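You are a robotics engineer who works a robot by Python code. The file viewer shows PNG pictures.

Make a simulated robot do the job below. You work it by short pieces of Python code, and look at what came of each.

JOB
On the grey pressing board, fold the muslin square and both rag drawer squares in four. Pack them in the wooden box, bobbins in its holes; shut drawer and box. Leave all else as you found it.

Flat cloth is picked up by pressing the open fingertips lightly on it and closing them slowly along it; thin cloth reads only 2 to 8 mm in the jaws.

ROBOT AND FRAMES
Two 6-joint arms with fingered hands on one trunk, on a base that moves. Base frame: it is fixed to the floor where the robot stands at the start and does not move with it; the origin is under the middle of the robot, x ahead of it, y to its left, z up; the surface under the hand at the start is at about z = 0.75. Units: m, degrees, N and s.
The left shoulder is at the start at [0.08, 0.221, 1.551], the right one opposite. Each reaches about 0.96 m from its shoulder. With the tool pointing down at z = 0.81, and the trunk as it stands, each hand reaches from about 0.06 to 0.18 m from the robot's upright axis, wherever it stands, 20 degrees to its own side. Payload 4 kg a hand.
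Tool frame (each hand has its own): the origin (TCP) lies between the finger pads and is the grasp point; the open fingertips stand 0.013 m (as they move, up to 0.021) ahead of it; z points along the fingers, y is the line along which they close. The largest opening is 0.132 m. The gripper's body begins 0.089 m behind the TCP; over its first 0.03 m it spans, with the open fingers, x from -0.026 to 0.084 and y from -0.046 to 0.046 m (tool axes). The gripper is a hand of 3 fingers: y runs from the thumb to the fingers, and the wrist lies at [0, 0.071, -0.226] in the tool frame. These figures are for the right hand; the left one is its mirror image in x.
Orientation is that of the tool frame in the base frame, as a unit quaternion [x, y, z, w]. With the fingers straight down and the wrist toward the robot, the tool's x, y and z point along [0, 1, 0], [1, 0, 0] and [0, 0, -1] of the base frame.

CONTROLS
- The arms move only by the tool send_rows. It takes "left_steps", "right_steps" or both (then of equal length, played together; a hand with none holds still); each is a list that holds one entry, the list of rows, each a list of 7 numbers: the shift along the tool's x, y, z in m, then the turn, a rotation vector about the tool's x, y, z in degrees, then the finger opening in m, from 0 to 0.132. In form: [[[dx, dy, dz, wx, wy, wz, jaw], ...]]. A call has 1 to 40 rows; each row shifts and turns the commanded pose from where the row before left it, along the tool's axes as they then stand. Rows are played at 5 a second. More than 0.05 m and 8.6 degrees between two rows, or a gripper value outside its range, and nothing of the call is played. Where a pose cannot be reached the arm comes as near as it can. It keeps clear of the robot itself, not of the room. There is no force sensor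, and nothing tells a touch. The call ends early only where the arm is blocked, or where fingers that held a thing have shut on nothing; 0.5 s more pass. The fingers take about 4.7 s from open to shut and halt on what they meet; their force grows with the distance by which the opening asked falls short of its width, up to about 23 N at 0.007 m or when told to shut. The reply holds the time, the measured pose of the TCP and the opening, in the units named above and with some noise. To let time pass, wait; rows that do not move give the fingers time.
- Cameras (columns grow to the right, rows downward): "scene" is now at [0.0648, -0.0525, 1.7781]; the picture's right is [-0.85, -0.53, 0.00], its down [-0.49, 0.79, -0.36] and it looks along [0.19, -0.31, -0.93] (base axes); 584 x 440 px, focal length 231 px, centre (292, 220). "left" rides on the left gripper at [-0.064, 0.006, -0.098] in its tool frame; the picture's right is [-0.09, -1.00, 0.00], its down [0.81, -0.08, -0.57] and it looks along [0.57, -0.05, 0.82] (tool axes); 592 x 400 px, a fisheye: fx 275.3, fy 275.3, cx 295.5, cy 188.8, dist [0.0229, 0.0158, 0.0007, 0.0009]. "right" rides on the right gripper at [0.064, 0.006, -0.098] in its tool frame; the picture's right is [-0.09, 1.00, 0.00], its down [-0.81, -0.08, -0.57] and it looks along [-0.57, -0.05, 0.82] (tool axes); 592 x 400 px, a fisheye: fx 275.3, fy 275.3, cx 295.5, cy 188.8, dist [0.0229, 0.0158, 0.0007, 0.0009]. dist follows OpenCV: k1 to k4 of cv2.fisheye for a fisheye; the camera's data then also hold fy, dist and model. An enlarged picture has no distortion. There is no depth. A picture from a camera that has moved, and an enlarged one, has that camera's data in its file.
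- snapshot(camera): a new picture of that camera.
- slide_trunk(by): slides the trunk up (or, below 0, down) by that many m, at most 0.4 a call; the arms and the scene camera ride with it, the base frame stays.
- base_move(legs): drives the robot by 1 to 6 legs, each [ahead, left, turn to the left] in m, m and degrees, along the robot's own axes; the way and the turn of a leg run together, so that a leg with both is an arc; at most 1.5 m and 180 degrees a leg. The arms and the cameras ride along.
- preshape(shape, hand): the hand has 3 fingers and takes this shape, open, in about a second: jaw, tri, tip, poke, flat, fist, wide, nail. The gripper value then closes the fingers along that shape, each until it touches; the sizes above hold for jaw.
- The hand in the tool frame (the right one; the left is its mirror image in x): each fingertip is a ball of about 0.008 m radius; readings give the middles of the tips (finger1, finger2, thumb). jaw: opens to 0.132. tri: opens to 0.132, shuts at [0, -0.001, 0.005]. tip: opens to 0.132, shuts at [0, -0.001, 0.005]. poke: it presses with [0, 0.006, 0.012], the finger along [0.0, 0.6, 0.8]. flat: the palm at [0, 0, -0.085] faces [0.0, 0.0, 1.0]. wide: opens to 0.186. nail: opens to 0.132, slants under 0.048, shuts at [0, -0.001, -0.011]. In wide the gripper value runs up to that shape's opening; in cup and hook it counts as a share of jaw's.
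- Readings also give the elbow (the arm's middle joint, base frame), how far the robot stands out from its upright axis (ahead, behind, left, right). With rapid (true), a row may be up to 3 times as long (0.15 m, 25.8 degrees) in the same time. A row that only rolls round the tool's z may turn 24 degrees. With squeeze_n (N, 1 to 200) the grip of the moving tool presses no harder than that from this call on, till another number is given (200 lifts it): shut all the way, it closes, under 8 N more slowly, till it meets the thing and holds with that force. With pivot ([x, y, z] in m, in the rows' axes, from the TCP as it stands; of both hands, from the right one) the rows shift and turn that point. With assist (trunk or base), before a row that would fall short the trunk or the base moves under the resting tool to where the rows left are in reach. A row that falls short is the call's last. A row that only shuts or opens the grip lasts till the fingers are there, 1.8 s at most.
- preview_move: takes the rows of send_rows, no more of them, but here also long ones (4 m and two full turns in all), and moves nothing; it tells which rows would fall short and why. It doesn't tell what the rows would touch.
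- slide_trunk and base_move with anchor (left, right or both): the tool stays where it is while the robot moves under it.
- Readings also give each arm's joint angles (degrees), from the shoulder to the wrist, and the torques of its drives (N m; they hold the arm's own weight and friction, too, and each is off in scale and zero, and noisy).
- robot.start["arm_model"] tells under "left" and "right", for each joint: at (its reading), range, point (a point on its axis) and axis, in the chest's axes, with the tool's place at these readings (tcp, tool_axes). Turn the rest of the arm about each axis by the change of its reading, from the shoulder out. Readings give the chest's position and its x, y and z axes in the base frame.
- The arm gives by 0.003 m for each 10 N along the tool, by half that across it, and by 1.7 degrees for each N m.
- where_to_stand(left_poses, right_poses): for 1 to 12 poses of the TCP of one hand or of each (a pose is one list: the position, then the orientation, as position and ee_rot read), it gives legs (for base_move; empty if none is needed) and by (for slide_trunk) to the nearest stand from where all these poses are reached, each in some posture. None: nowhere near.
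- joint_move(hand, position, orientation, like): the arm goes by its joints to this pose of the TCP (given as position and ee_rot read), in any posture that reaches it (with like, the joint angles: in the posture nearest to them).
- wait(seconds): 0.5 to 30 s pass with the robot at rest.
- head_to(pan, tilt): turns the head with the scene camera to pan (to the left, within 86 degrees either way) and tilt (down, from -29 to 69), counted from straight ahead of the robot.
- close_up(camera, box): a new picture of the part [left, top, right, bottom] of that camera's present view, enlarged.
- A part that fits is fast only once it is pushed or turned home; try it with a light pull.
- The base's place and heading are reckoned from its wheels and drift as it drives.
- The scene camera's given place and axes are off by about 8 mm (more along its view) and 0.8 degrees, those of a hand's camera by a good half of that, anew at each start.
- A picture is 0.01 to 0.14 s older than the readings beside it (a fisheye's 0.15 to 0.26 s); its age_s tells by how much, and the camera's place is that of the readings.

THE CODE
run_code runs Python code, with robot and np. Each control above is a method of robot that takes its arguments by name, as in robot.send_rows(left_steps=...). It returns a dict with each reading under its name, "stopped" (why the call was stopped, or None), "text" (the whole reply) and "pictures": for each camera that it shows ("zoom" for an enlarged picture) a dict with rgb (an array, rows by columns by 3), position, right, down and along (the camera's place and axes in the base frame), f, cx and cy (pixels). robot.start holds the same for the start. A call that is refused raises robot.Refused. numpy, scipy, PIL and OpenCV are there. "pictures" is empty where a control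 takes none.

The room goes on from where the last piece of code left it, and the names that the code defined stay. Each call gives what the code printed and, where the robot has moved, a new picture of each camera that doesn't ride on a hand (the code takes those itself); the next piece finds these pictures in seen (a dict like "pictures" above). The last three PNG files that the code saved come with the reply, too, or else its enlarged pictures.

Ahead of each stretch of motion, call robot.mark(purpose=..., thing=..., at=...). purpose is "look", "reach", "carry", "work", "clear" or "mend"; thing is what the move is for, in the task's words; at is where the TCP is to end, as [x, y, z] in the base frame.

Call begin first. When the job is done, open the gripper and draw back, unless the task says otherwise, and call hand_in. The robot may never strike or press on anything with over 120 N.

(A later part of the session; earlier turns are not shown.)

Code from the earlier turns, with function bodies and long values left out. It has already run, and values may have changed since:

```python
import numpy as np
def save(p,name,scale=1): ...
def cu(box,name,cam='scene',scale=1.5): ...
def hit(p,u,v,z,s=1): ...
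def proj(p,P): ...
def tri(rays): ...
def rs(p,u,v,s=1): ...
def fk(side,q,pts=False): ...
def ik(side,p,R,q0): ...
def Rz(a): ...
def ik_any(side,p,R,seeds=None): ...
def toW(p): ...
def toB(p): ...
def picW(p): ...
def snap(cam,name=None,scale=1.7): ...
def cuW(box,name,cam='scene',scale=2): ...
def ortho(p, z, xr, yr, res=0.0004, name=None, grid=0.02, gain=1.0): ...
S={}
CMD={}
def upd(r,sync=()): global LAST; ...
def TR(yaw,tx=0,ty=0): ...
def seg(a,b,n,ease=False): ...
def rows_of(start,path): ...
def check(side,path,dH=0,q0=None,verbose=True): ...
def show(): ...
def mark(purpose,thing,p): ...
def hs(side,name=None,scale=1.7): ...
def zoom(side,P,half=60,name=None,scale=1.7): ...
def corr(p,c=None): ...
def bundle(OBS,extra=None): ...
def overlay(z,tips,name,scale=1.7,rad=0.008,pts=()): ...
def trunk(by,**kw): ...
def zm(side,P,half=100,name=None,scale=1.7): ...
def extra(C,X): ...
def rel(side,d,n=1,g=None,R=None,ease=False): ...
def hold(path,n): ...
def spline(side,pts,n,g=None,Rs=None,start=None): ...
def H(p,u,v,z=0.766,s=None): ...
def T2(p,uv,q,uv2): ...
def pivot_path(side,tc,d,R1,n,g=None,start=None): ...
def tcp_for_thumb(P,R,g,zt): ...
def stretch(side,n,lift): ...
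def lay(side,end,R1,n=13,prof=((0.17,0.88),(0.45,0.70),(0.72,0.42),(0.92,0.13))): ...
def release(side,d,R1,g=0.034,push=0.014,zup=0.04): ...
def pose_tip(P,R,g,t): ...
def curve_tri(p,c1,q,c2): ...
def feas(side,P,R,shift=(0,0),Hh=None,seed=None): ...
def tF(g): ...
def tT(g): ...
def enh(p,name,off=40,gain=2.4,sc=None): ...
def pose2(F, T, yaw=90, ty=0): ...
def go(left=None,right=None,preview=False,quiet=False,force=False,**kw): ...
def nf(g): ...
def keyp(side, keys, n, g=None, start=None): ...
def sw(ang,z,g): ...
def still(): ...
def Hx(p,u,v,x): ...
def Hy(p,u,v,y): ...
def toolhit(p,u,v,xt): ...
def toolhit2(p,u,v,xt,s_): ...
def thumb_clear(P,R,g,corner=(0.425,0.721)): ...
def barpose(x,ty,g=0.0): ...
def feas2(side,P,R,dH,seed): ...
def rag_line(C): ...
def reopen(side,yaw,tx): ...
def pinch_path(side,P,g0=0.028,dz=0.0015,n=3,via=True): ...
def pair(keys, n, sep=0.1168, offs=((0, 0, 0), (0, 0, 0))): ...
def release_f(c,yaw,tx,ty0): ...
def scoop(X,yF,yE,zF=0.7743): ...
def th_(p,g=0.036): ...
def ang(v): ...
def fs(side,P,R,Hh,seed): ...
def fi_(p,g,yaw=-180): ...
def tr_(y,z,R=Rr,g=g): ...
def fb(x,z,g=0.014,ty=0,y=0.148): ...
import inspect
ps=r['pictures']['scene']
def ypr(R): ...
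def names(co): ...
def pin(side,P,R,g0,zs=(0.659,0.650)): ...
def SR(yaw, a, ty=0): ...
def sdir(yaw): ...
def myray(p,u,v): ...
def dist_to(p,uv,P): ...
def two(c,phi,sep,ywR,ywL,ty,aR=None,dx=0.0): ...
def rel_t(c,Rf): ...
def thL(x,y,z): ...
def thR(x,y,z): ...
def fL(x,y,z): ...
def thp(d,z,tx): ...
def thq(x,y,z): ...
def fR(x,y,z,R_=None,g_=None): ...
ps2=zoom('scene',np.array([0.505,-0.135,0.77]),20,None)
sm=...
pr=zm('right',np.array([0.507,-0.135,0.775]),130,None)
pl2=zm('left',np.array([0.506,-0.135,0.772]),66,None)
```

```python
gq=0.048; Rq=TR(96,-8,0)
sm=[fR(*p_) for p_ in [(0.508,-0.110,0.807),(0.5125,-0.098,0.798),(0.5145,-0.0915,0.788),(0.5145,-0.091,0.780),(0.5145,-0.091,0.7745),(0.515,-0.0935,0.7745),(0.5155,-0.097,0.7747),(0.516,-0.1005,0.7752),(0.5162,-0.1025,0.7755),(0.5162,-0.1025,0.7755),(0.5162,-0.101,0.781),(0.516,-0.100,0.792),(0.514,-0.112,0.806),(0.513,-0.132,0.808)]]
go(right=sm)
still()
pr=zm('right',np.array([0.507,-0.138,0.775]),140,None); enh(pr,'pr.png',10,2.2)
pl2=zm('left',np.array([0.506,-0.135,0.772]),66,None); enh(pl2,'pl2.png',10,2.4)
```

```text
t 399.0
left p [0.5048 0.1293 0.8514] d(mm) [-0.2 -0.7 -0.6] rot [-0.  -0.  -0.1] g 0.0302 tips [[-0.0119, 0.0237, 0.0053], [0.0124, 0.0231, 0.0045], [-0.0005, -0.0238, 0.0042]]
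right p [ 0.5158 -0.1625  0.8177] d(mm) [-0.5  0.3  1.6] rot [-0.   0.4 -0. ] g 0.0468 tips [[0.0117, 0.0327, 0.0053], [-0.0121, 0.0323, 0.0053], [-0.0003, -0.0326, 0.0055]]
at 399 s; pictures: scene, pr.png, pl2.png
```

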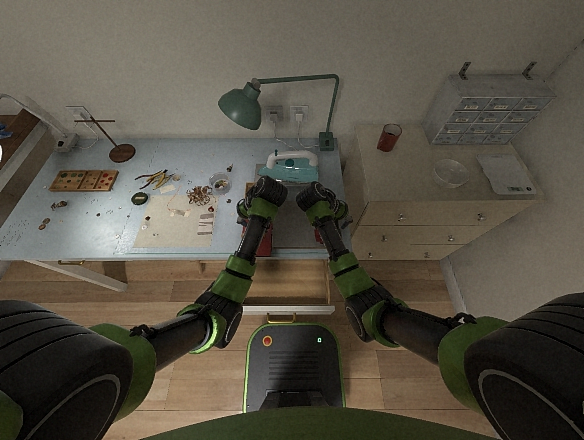

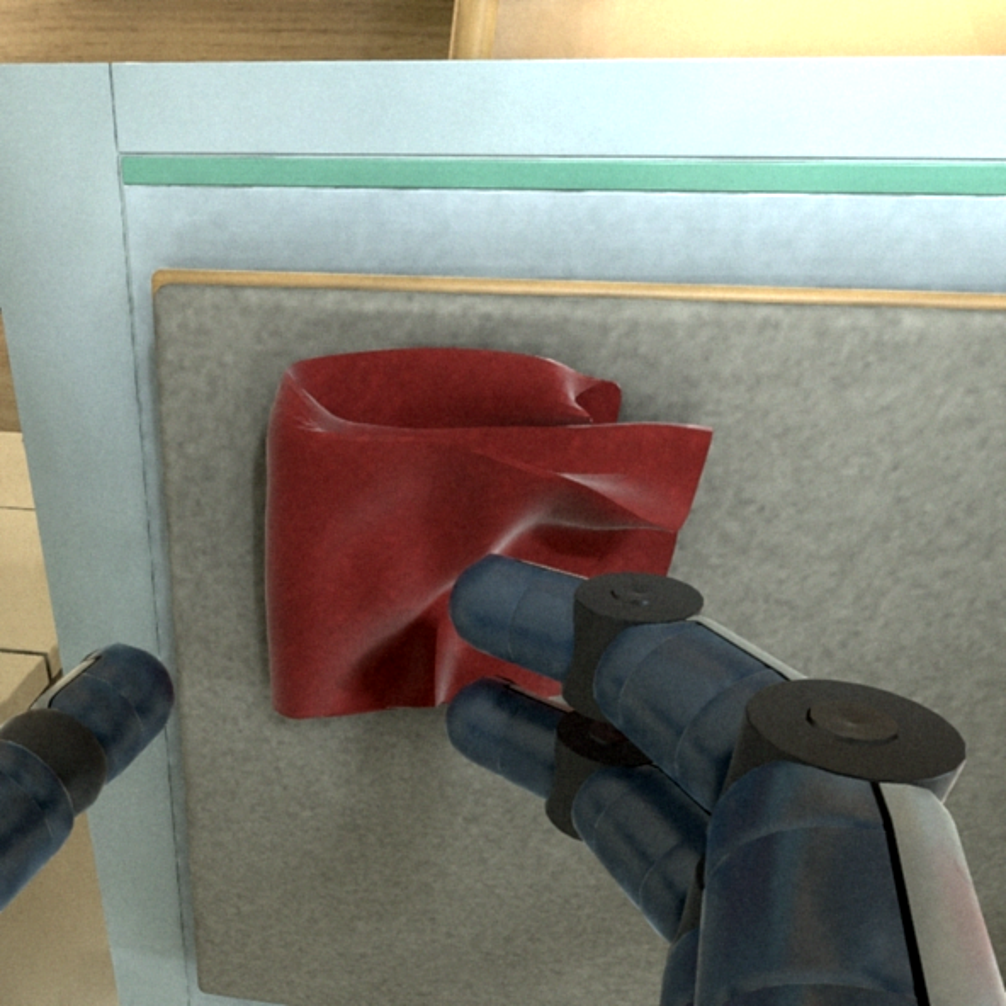

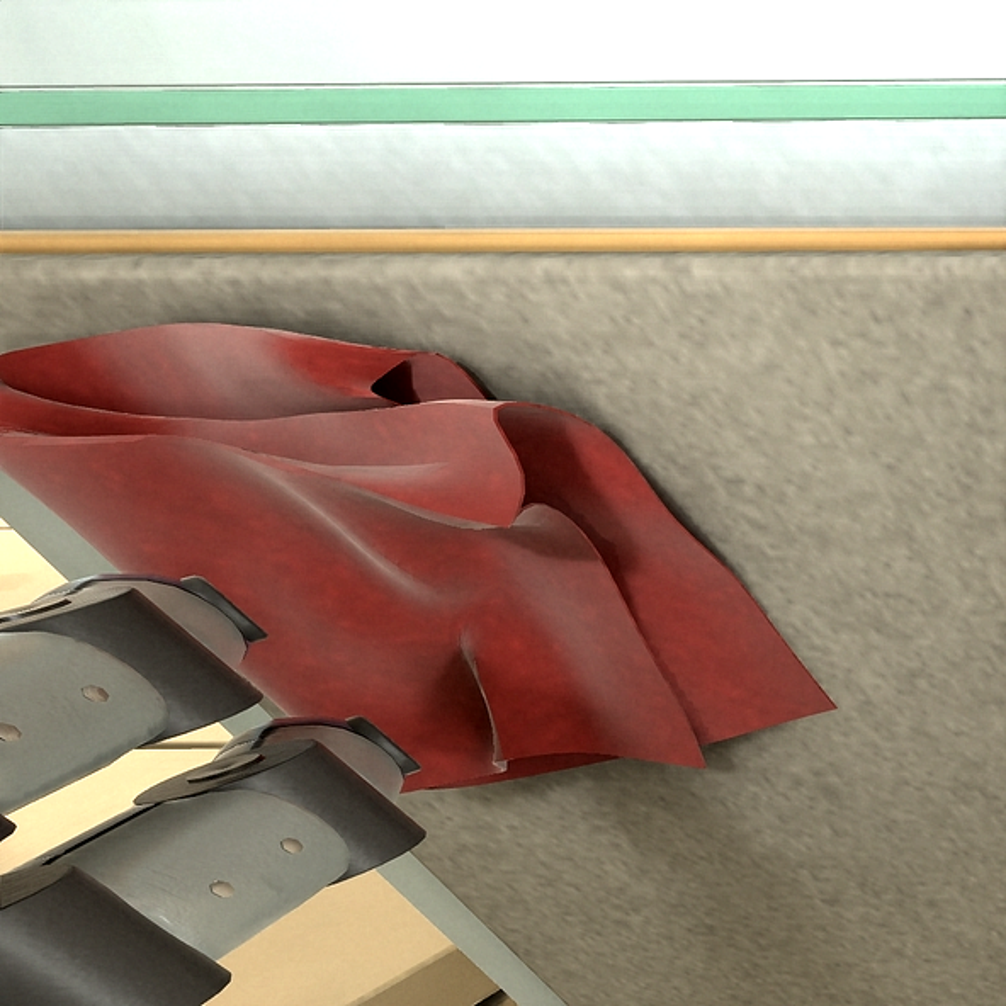

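```python
print('L2',H(pl2,836,709,0.7655).round(4),'L1',H(pl2,705,768,0.770).round(4))
print('fold',[H(pr,u,v,0.772).round(4).tolist() for u,v in [(286,372),(267,440),(265,580),(273,705)]])
for dH in (-0.09,-0.12,-0.15):
    out=[]
    for P_,yw,ty in (([0.635,0.138,0.86],180,22),([0.66,0.138,0.82],180,20),([0.685,0.138,0.797],180,15),([0.70,0.138,0.80],180,5),([0.55,0.0,0.90],150,0)):
        e_,Q_=check('right',[[np.array(P_),TR(yw,0,ty),0]],dH,q0=np.array([-30,25,0,60,-20,-70,-140.]),verbose=False)
        out.append('%.3f q4=%d q6=%d'%(e_,Q_[-1][3],Q_[-1][5]))
    print(dH,out)
pi_=zoom('scene',np.array([0.78,0.08,0.80]),40,None); enh(pi_,'pi.png',0,1.4)
```

```text
L2 [ 0.5364 -0.0907  0.7655] L1 [ 0.546  -0.1175  0.77  ]
fold [[0.4717, -0.1732, 0.772], [0.4839, -0.1768, 0.772], [0.513, -0.1773, 0.772], [0.5451, -0.1754, 0.772]]
-0.09 ['0.000 q4=37 q6=-78', '0.005 q4=12 q6=-59', '0.013 q4=12 q6=-52', '0.000 q4=18 q6=-50', '0.000 q4=102 q6=-101']
-0.12 ['0.000 q4=42 q6=-83', '0.000 q4=20 q6=-67', '0.006 q4=12 q6=-56', '0.000 q4=32 q6=-59', '0.000 q4=104 q6=-105']
-0.15 ['0.000 q4=46 q6=-87', '0.000 q4=30 q6=-74', '0.000 q4=14 q6=-60', '0.000 q4=39 q6=-64', '0.000 q4=106 q6=-108']
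at 399 s; pictures: pi.png
```

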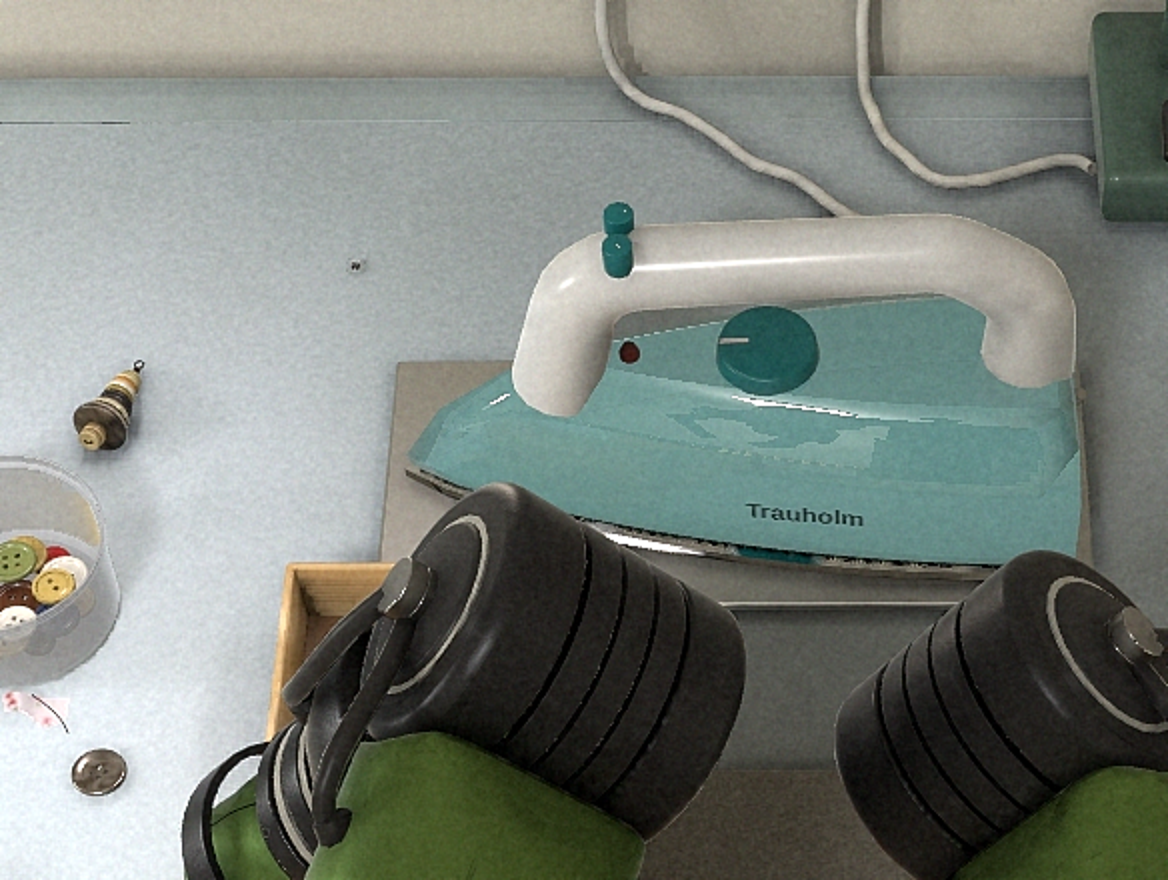

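```python
Rq=TR(93,6,0); g0=0.024
Fb=np.array([0.511,-0.1515,0.779])
def pk(z,g_,R_=None): return list(pose_tip(Fb*[1,1,0]+[0,0,z-0.0015],Rq if R_ is None else R_,g_,tF(g_)))
pp=seg(list(CMD['right']),pk(0.797,g0),5,True)+[pk(0.790,g0),pk(0.7835,g0),pk(0.779,g0)]
pp+=[pk(0.779,g_,TR(93,6+4*(1-g_/g0),0)) for g_ in np.linspace(g0,0,8)[1:]]
for p_ in pp[7:]: print(p_[0].round(4),round(p_[2],3),(p_[0]+p_[1]@tT(p_[2])+[0,0,0.0015]).round(4))
mark('reach','red rag square',pp[-1][0])
go(right=pp+[pp[-1]],squeeze_n=12)
still()
pr=zm('right',np.array([0.507,-0.145,0.778]),140,None); enh(pr,'pr.png',10,2.2)
pl2=zm('left',np.array([0.506,-0.135,0.778]),66,None); enh(pl2,'pl2.png',10,2.4)
```

```text
[ 0.512  -0.1719  0.7804] 0.024 [ 0.5131 -0.1923  0.7757]
[ 0.512  -0.1702  0.7804] 0.021 [ 0.513  -0.1889  0.7757]
[ 0.5119 -0.1685  0.7804] 0.017 [ 0.5128 -0.1855  0.7758]
[ 0.5118 -0.1669  0.7805] 0.014 [ 0.5126 -0.182   0.7759]
[ 0.5117 -0.1652  0.7806] 0.01 [ 0.5124 -0.1786  0.7761]
[ 0.5116 -0.1635  0.7807] 0.007 [ 0.5122 -0.1752  0.7763]
[ 0.5115 -0.1619  0.7808] 0.003 [ 0.5121 -0.1718  0.7766]
[ 0.5114 -0.1602  0.781 ] 0.0 [ 0.5119 -0.1684  0.777 ]
t 402.6
left p [0.5048 0.1294 0.8514] d(mm) [-0.2 -0.6 -0.6] rot [-0.  -0.  -0.1] g 0.0302 tips [[-0.0119, 0.0237, 0.0053], [0.0124, 0.0231, 0.0045], [-0.0005, -0.0238, 0.0042]]
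right p [ 0.5108 -0.1597  0.7824] d(mm) [-0.6  0.5  1.4] rot [-0.3  0.3 -0.1] g 0.0087 tips [[0.0117, 0.0068, 0.002], [-0.0121, 0.0069, 0.0017], [0.0002, -0.005, -0.0001]]
at 403 s; pictures: scene, pr.png, pl2.png
```

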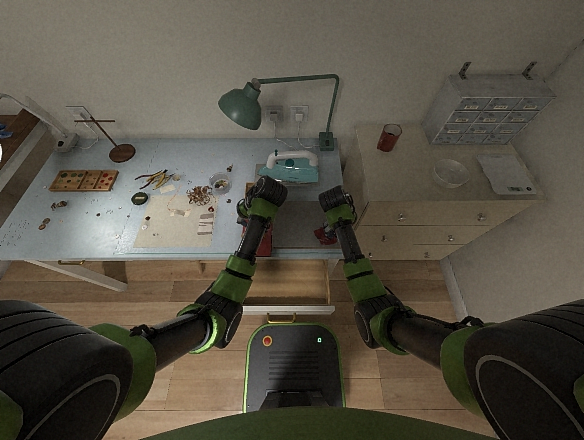

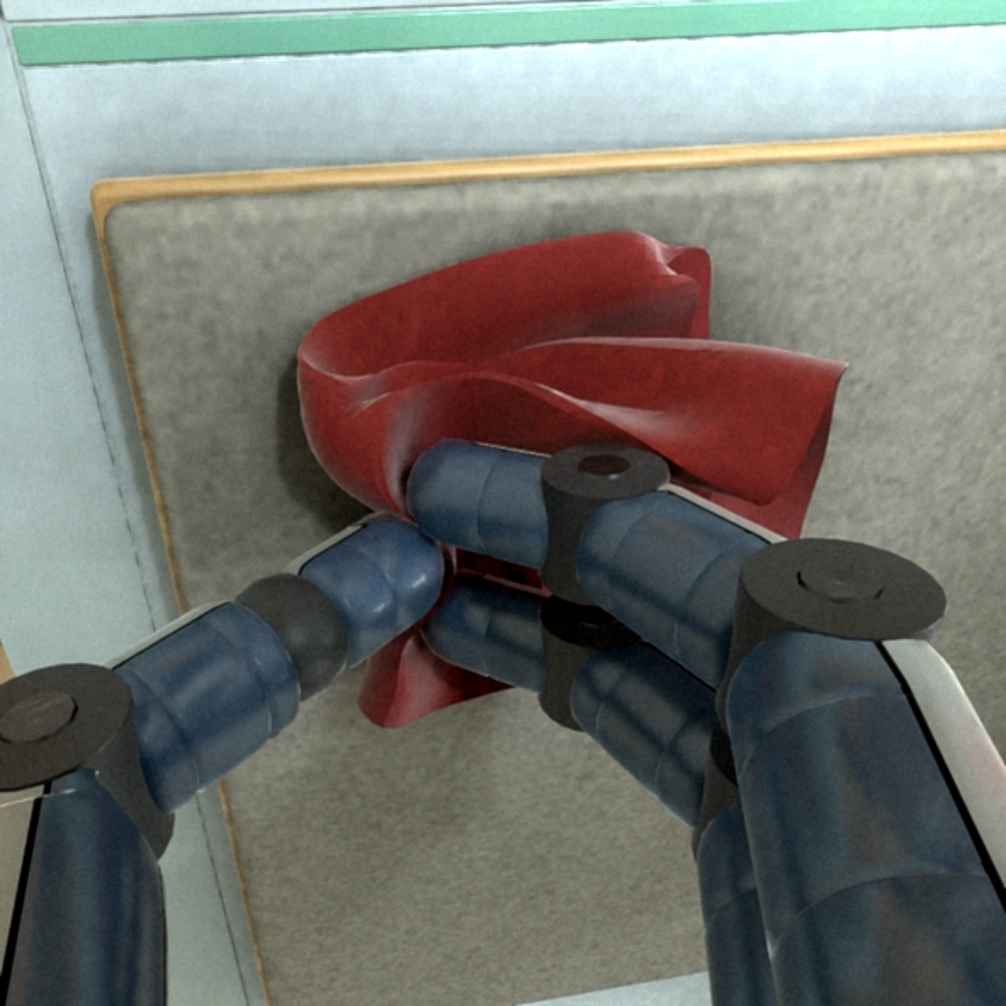

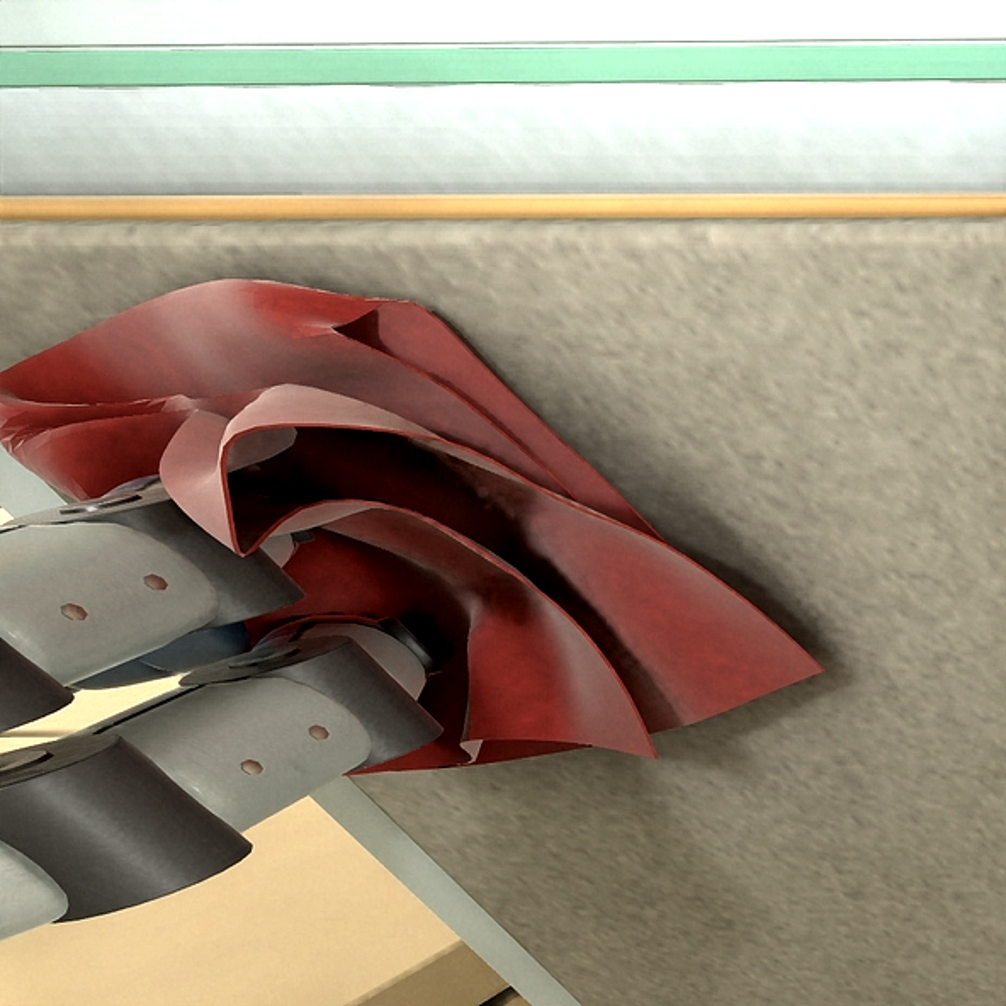

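```python
c_=CMD['right'][0].copy()
lf=keyp('right',[(None,93,10,0),(c_+[0,0.003,0.02],94,7,0),(c_+[0,0.012,0.05],98,3,0),(c_+[0,0.022,0.075],105,0,0)],9,g=0)
mark('carry','red rag square',[0.685,0.138,0.797])
go(right=lf)
still()
pr=zm('right',CMD['right'][0]-[0,0,0.03],140,None); enh(pr,'pr.png',10,2.0)
pl2=zm('left',CMD['right'][0]-[0,0,0.035],90,None); enh(pl2,'pl2.png',10,2.2)
```

```text
t 405.1
left p [0.5049 0.1294 0.8514] d(mm) [-0.1 -0.6 -0.6] rot [-0.  -0.  -0.1] g 0.0302 tips [[-0.0119, 0.0237, 0.0053], [0.0124, 0.0231, 0.0045], [-0.0005, -0.0238, 0.0042]]
right p [ 0.5112 -0.138   0.8577] d(mm) [-0.2  0.2  1.7] rot [ 0.1  0.5 -0.2] g 0.0045 tips [[0.0123, 0.006, 0.0027], [-0.0122, 0.0054, 0.0029], [-0.0003, -0.0045, 0.0008]]
at 405 s; pictures: scene, pr.png, pl2.png
```

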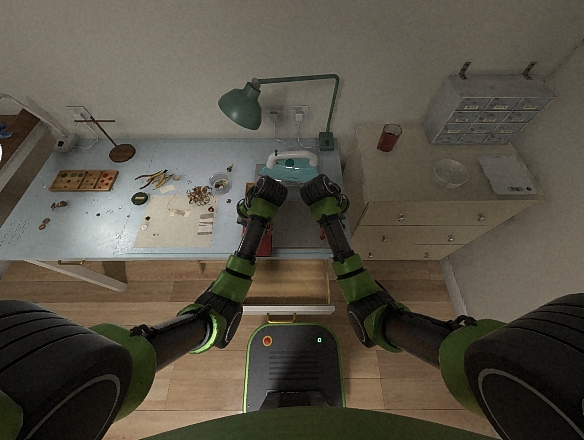

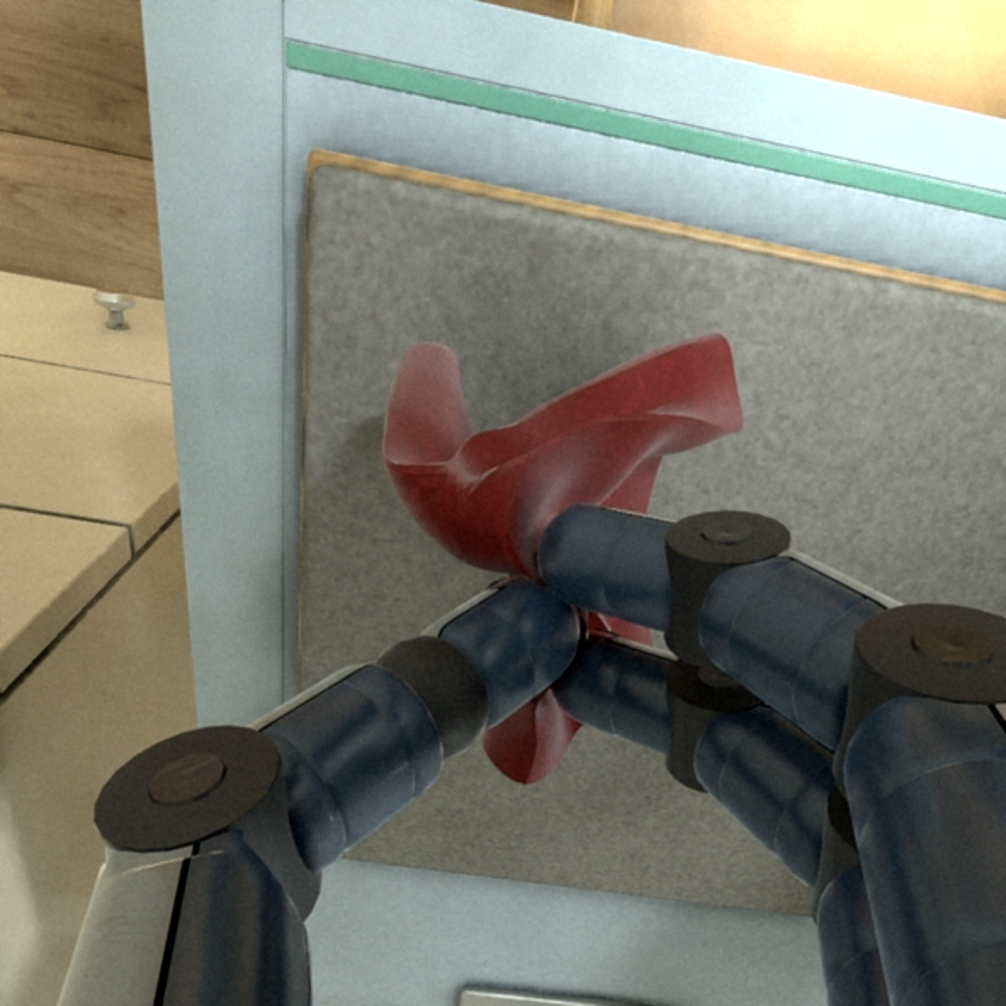

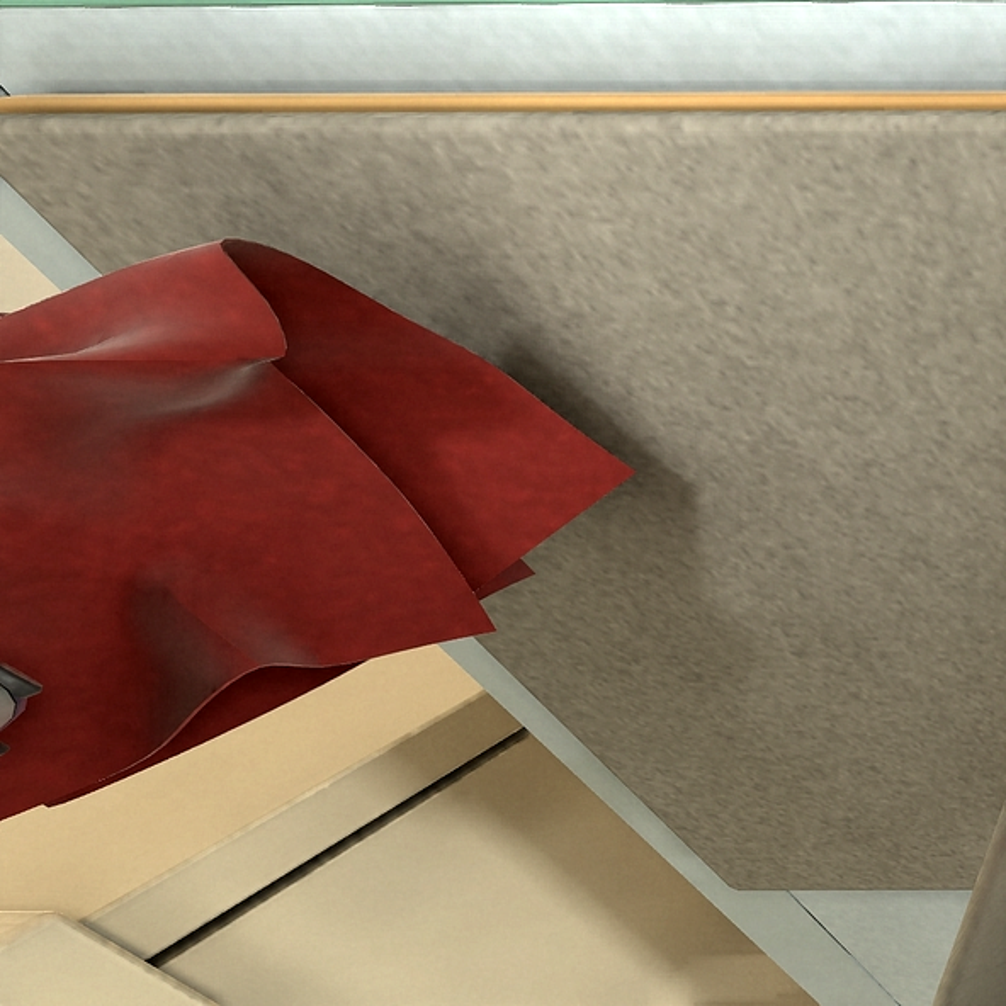

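```python
cy=keyp('right',[(None,105,0,0),([0.545,-0.08,0.878],125,0,1),([0.60,0.02,0.889],155,0,5),([0.632,0.10,0.889],176,0,9),([0.640,0.139,0.885],183,0,12)],22,g=0)
lw=keyp('left',[(None,264,0,0),([0.475,0.22,0.872],232,0,-3),([0.44,0.31,0.875],200,0,-8)],13,g=0.036)
lw+= [lw[-1]]*(len(cy)-len(lw))
_=check('right',cy); _=check('left',lw)
print(check('left',[lw[-1]],-0.14,q0=_[1][-1]) and '')
_=check('right',cy)
_=check('right',[cy[-1],[np.array([0.643,0.139,0.842]),TR(183,0,20),0],[np.array([0.67,0.139,0.83]),TR(183,0,18),0],[np.array([0.693,0.139,0.808]),TR(183,0,12),0],[np.array([0.71,0.139,0.81]),TR(183,0,6),0]],-0.14,q0=_[1][-1])
go(left=lw,right=cy,preview=True)
```

```text
right ik err 0.0000 min [ -34.   10.    0.   44.  -42. -105. -146.] max [ -22.   47.    0.   97.  -15.  -67. -100.] end [ -34.   47.    0.   44.  -15.  -67. -146.]
left ik err 0.0028 min [ -20.  -16.    0.   99.  -42. -109. -172.] max [ 14.   8.   0. 126.  -4. -62. -95.] end [  14.  -16.    0.  126.   -4.  -62. -172.]
left ik err 0.0079 min [  13.   -5.    0.  142.   -4.  -89. -172.] max [  13.   -5.    0.  142.   -4.  -89. -172.] end [  13.   -5.    0.  142.   -4.  -89. -172.]

right ik err 0.0000 min [ -34.   10.    0.   44.  -42. -105. -146.] max [ -22.   47.    0.   97.  -15.  -67. -100.] end [ -34.   47.    0.   44.  -15.  -67. -146.]
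right ik err 0.0000 min [ -34.   50.    0.   26.  -18.  -87. -151.] max [ -31.   62.    0.   62.   -9.  -61. -147.] end [ -32.   58.    0.   32.  -18.  -61. -147.]
every row is in reach
left fingertips at the last pose, as now bent (base frame): [[0.433, -0.081, 0.865], [0.438, -0.105, 0.866], [0.481, -0.084, 0.873]]
right fingertips at the last pose, as now bent (base frame): [[0.622, -0.299, 0.884], [0.624, -0.275, 0.884], [0.634, -0.288, 0.883]]
at 405 s; pictures: scene
```

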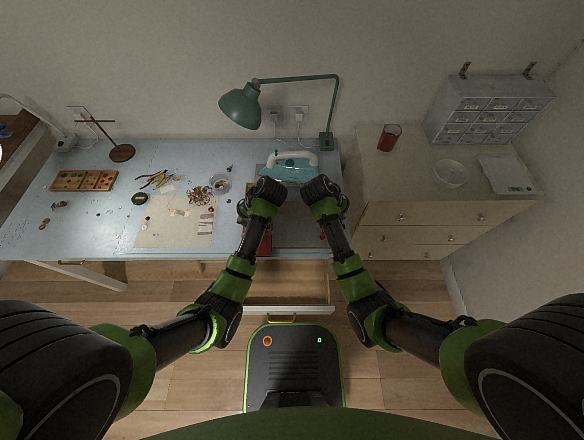

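```python
lw=keyp('left',[(None,264,0,0),([0.495,0.23,0.872],240,0,-3),([0.48,0.32,0.875],215,0,-6)],12,g=0.036)
lw+= [lw[-1]]*(len(cy)-len(lw))
_=check('left',lw); _=check('left',[lw[-1]],-0.14,q0=_[1][-1])
go(left=lw,right=cy)
if S['right']['g']>0.002:
    trunk(-0.14,anchor='both')
still()
pr=zm('right',np.array([0.645,0.138,0.81]),130,None); enh(pr,'pr.png',10,1.6)
pl2=zm('left',np.array([0.64,0.138,0.82]),90,None); enh(pl2,'pl2.png',10,1.6)
```

```text
left ik err 0.0000 min [ -19.   -7.    0.   99.  -42. -109. -155.] max [ 11.   8.   0. 119. -15. -69. -94.] end [  11.   -7.    0.  119.  -15.  -69. -155.]
left ik err 0.0000 min [  11.    3.    0.  134.  -14.  -94. -161.] max [  11.    3.    0.  134.  -14.  -94. -161.] end [  11.    3.    0.  134.  -14.  -94. -161.]
t 410.9
left p [0.4792 0.3187 0.874 ] d(mm) [-0.8 -1.3 -1. ] rot [-0.1  0.1 -0. ] g 0.035 tips [[-0.012, 0.0261, 0.0054], [0.0114, 0.0263, 0.0048], [-0.0001, -0.0271, 0.0038]]
right p [0.641  0.1391 0.8854] d(mm) [1.  0.1 0.4] rot [-0.   0.2 -0.3] g 0.0045 tips [[0.0123, 0.006, 0.0027], [-0.0121, 0.0061, 0.0033], [-0.0003, -0.0045, 0.0008]]
None chest [ 0.0065 -0.0023  1.2436]
left p [0.4791 0.3183 0.8746] d(mm) [-0.9 -1.7 -0.4] rot [-0.1  0.1 -0. ] g 0.035 tips [[-0.012, 0.0261, 0.0054], [0.0114, 0.0263, 0.0048], [-0.0001, -0.0271, 0.0038]]
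right p [0.6415 0.1394 0.8862] d(mm) [1.5 0.4 1.2] rot [-0.   0.1 -0.3] g 0.0045 tips [[0.0123, 0.006, 0.0027], [-0.0121, 0.0061, 0.0033], [-0.0003, -0.0045, 0.0008]]
at 413 s; pictures: scene, pr.png, pl2.png
```

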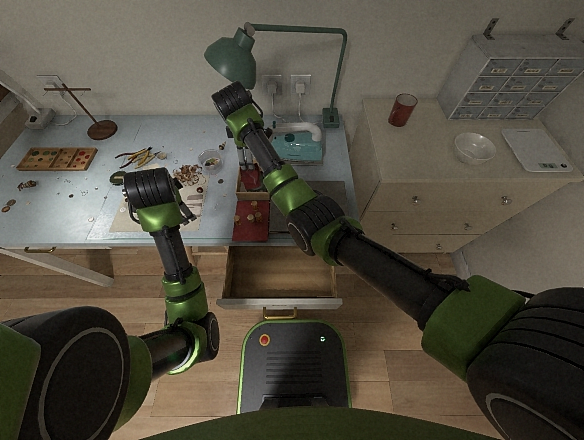

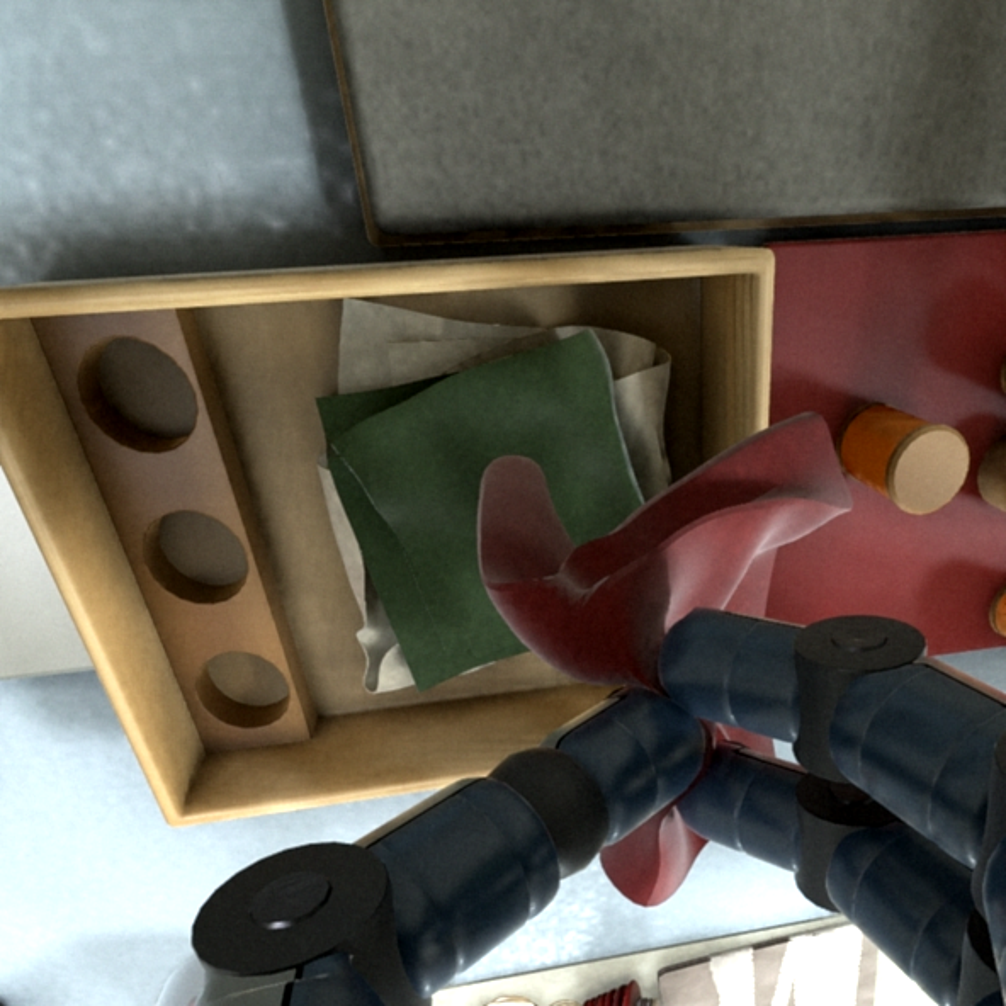

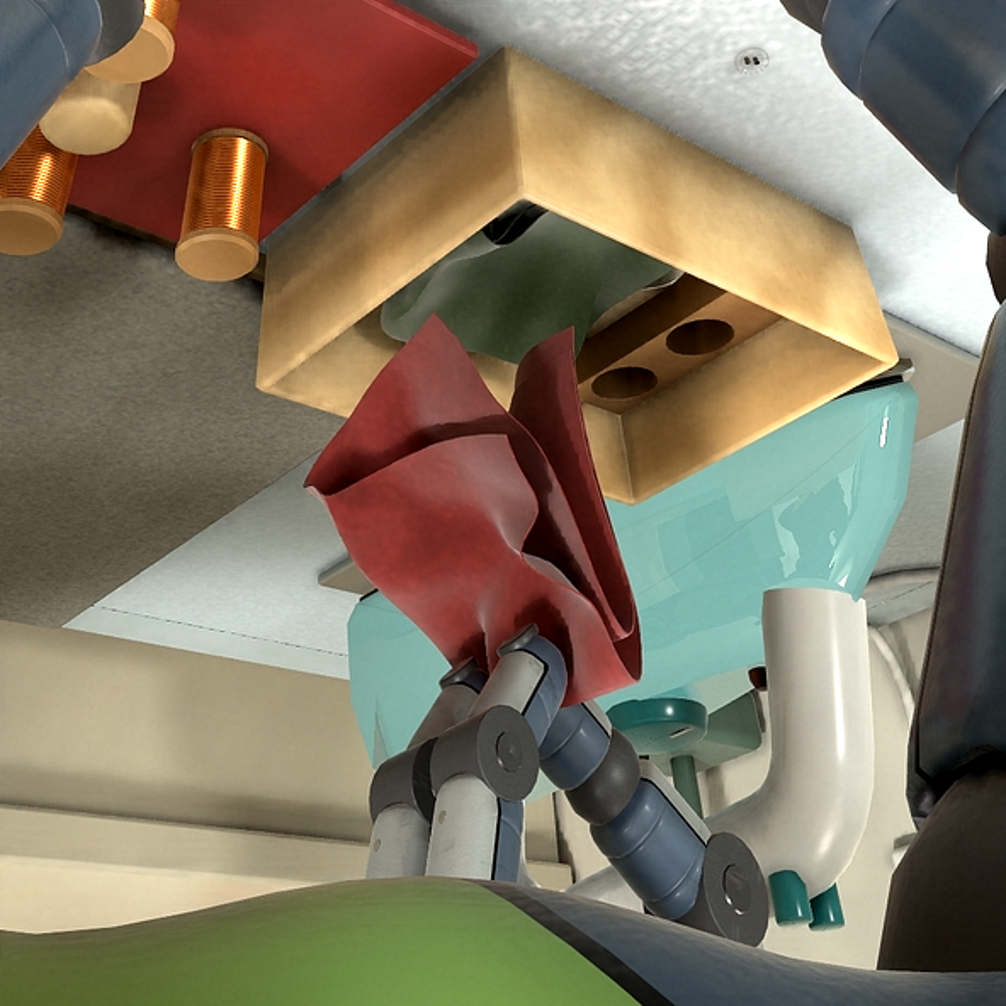

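```python
pL_=zm('left',np.array([0.76,0.16,1.08]),120,None); enh(pL_,'pLamp.png',0,1.2)
pS_=zoom('scene',np.array([0.78,0.16,1.09]),50,None); enh(pS_,'pSl.png',0,1.6)
print('top spine end',T2(pr,(815,412),pl2,(303,485)))
print('pleat',T2(pr,(851,506),pl2,(325,497)))
print('bottom spine end',T2(pr,(510,456),pl2,(516,395)))
for nm,uv in dict(L2=(434,314),L4=(574,326),L1=(508,436),foldfree=(641,680)).items(): print(nm,[Hy(pl2,*uv,y_).round(3).tolist() for y_ in (0.16,0.175)])
print('fold free',T2(pr,(650,905),pl2,(641,680)))
print('fold spine',[H(pr,487,585,z_).round(3).tolist() for z_ in (0.87,0.88)])
```

```text
top spine end (array([0.6017, 0.1058, 0.8326]), 1.1)
pleat (array([0.5978, 0.1209, 0.842 ]), 0.6)
bottom spine end (array([0.6605, 0.1186, 0.7993]), 4.1)
L2 [[0.601, 0.16, 0.812], [0.589, 0.175, 0.823]]
L4 [[0.652, 0.16, 0.8], [0.636, 0.175, 0.812]]
L1 [[0.623, 0.16, 0.837], [0.609, 0.175, 0.846]]
foldfree [[0.658, 0.16, 0.883], [0.641, 0.175, 0.889]]
fold free (array([0.648 , 0.1685, 0.8868]), 0.3)
fold spine [[0.666, 0.117, 0.87], [0.665, 0.114, 0.88]]
at 413 s; pictures: pLamp.png, pSl.png
```

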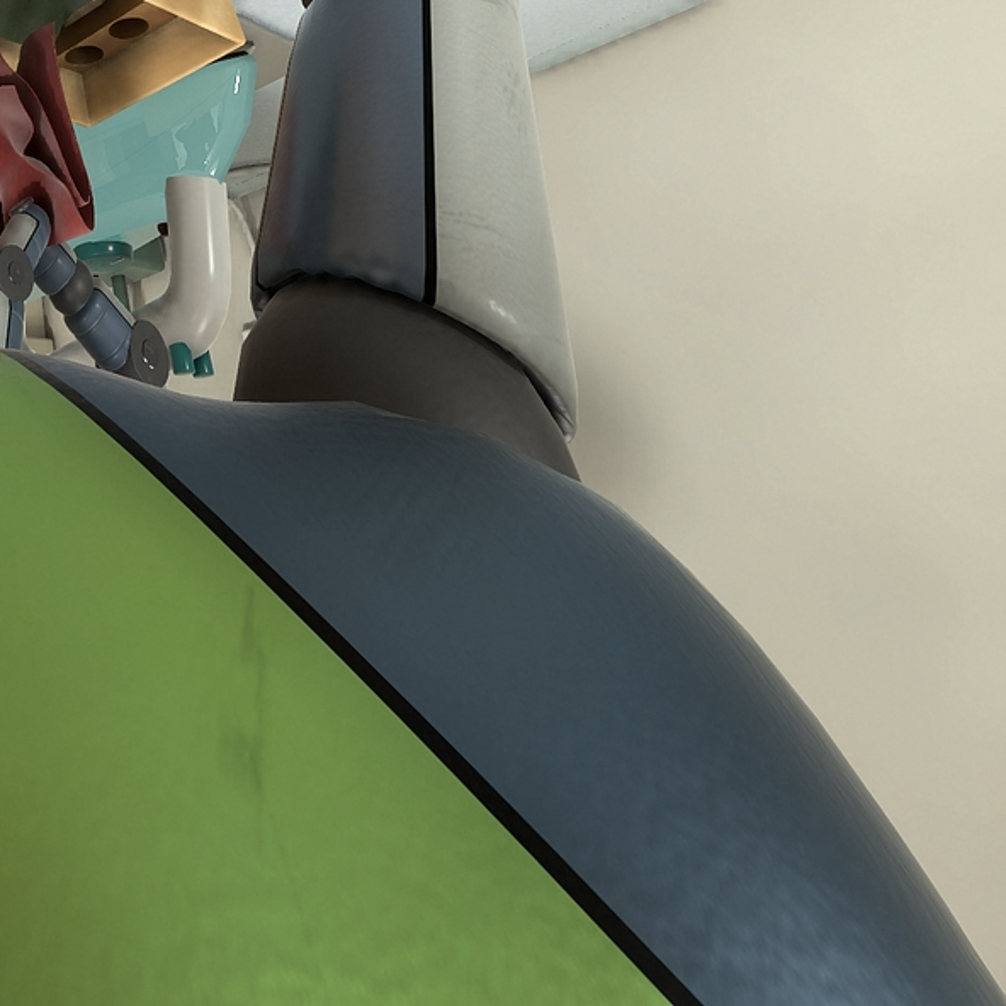

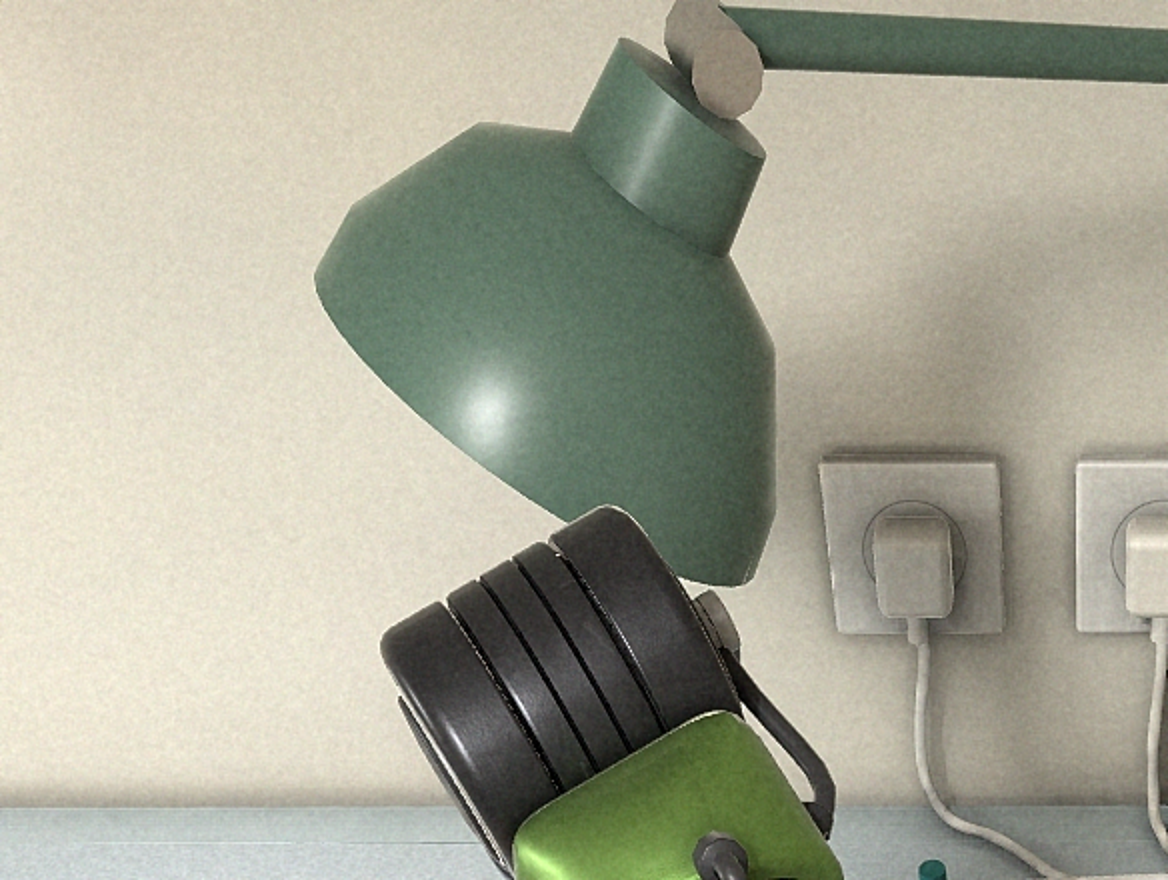

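```python
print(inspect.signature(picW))
try:
    q1=picW(ps)
except Exception as e:
    print('err',e); q1=None
q1['cam']='scene'
print(q1['position'],pS_['position'])
for nm,u1,u2 in [('left tip',(431,188),(315,283)),('right low tip',(512,243),(745,585)),('neck right',(517,159),(766,156)),('neck left',(492,143),(620,38))]:
    print(nm,T2(q1,u1,pS_,u2))
```

```text
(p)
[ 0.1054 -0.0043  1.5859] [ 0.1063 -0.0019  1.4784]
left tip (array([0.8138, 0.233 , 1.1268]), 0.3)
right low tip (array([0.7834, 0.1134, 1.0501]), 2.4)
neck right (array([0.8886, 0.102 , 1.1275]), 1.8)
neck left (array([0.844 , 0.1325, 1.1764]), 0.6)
at 413 s; pictures: none, as the robot has not moved
```

```python
def wr(p): return (p[0]+p[1]@np.array([0,0.071,-0.226])).round(3)
d1=keyp('right',[(None,183,0,12),([0.627,0.138,0.872],179,0,19),([0.624,0.137,0.857],177,0,22),([0.634,0.137,0.851],177,0,21)],8,g=0)
print([wr(p).tolist() for p in d1])
go(right=d1)
still()
pr=zm('right',np.array([0.635,0.138,0.80]),130,None); enh(pr,'pr.png',10,1.6)
pl2=zm('left',np.array([0.635,0.138,0.805]),75,None); enh(pl2,'pl2.png',10,1.6)
```

```text
[[0.623, 0.137, 1.119], [0.628, 0.138, 1.116], [0.632, 0.139, 1.112], [0.635, 0.14, 1.106], [0.638, 0.14, 1.1], [0.642, 0.141, 1.094], [0.646, 0.141, 1.09], [0.649, 0.141, 1.087]]
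t 415.5
left p [0.4792 0.3183 0.874 ] d(mm) [-0.8 -1.7 -1. ] rot [-0.1 -0.1 -0. ] g 0.035 tips [[-0.012, 0.0261, 0.0054], [0.0114, 0.0263, 0.0048], [-0.0001, -0.0271, 0.0038]]
right p [0.6355 0.1367 0.8514] d(mm) [ 1.5 -0.3  0.4] rot [-0.4  0.2 -0.3] g 0.0045 tips [[0.0123, 0.006, 0.0027], [-0.0121, 0.0061, 0.0033], [-0.0003, -0.0045, 0.0008]]
at 415 s; pictures: scene, pr.png, pl2.png
```

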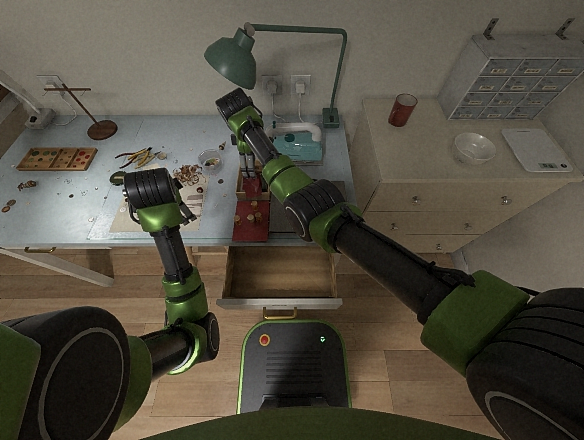

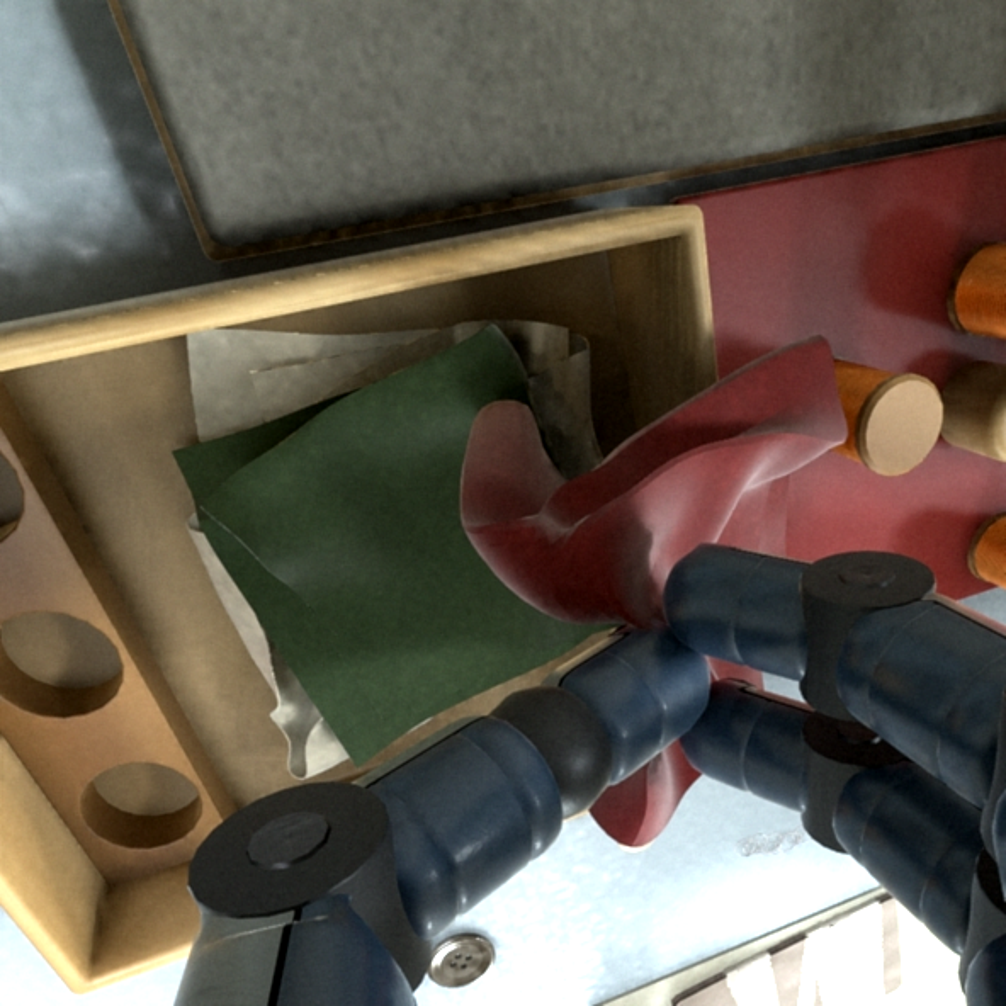

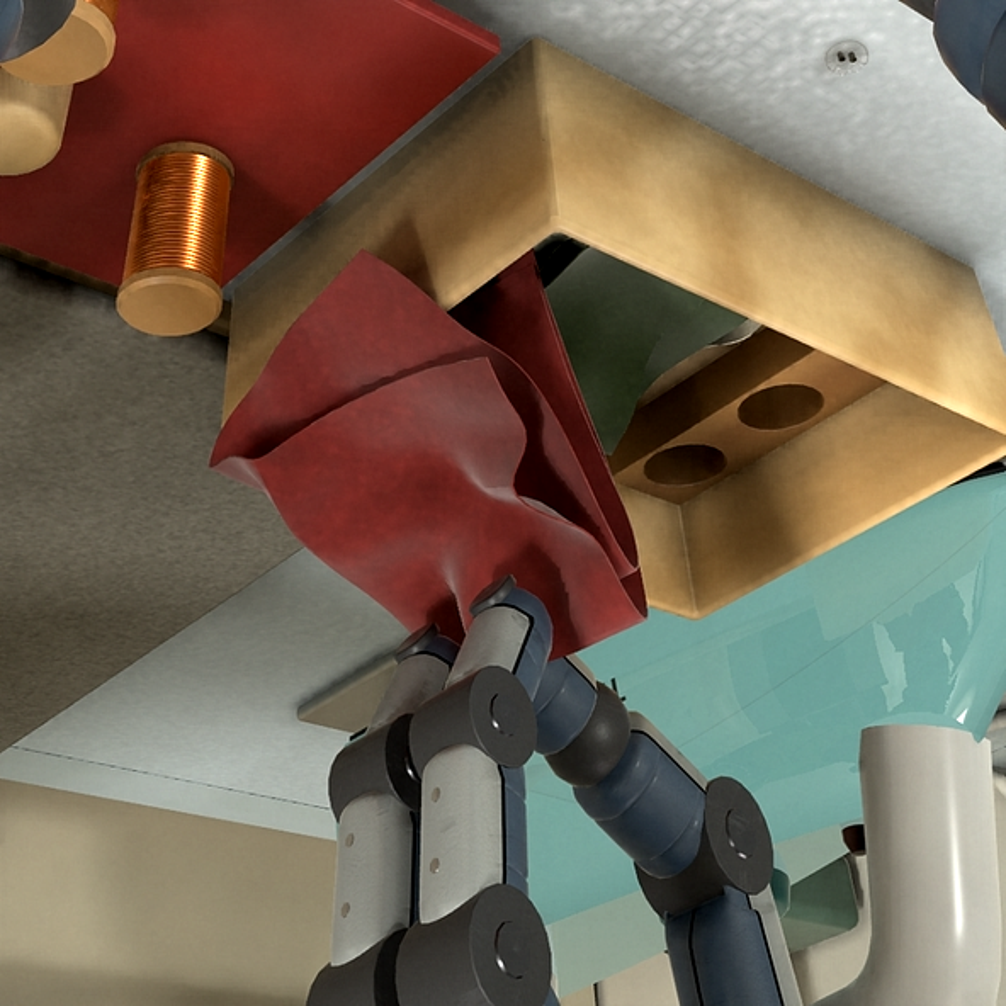

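```python
d2=keyp('right',[(None,177,0,21),([0.650,0.137,0.844],177,0,17),([0.669,0.137,0.834],177,0,12),([0.684,0.137,0.821],177,0,8),([0.692,0.137,0.809],177,0,5)],10,g=0)
print([wr(p).tolist() for p in d2][::3])
go(right=d2)
still()
pr=zm('right',np.array([0.66,0.138,0.785]),150,None); enh(pr,'pr.png',10,1.6)
pl2=zm('left',np.array([0.655,0.138,0.795]),70,None); enh(pl2,'pl2.png',10,1.6)
ps2=zoom('scene',np.array([0.66,0.138,0.785]),26,None); enh(ps2,'ps2.png',5,1.7)
```

```text
[[0.649, 0.141, 1.085], [0.647, 0.141, 1.076], [0.646, 0.141, 1.061], [0.641, 0.141, 1.04]]
t 417.9
left p [0.4792 0.3183 0.8739] d(mm) [-0.8 -1.7 -1.1] rot [-0.1 -0.1 -0. ] g 0.035 tips [[-0.012, 0.0261, 0.0054], [0.0114, 0.0263, 0.0048], [-0.0001, -0.0271, 0.0038]]
right p [0.6932 0.1366 0.8093] d(mm) [ 1.2 -0.4  0.3] rot [-0.1  0.2 -0.2] g 0.0045 tips [[0.0123, 0.006, 0.0027], [-0.0121, 0.0061, 0.0033], [-0.0003, -0.0045, 0.0008]]
at 418 s; pictures: scene, pr.png, pl2.png, ps2.png
```

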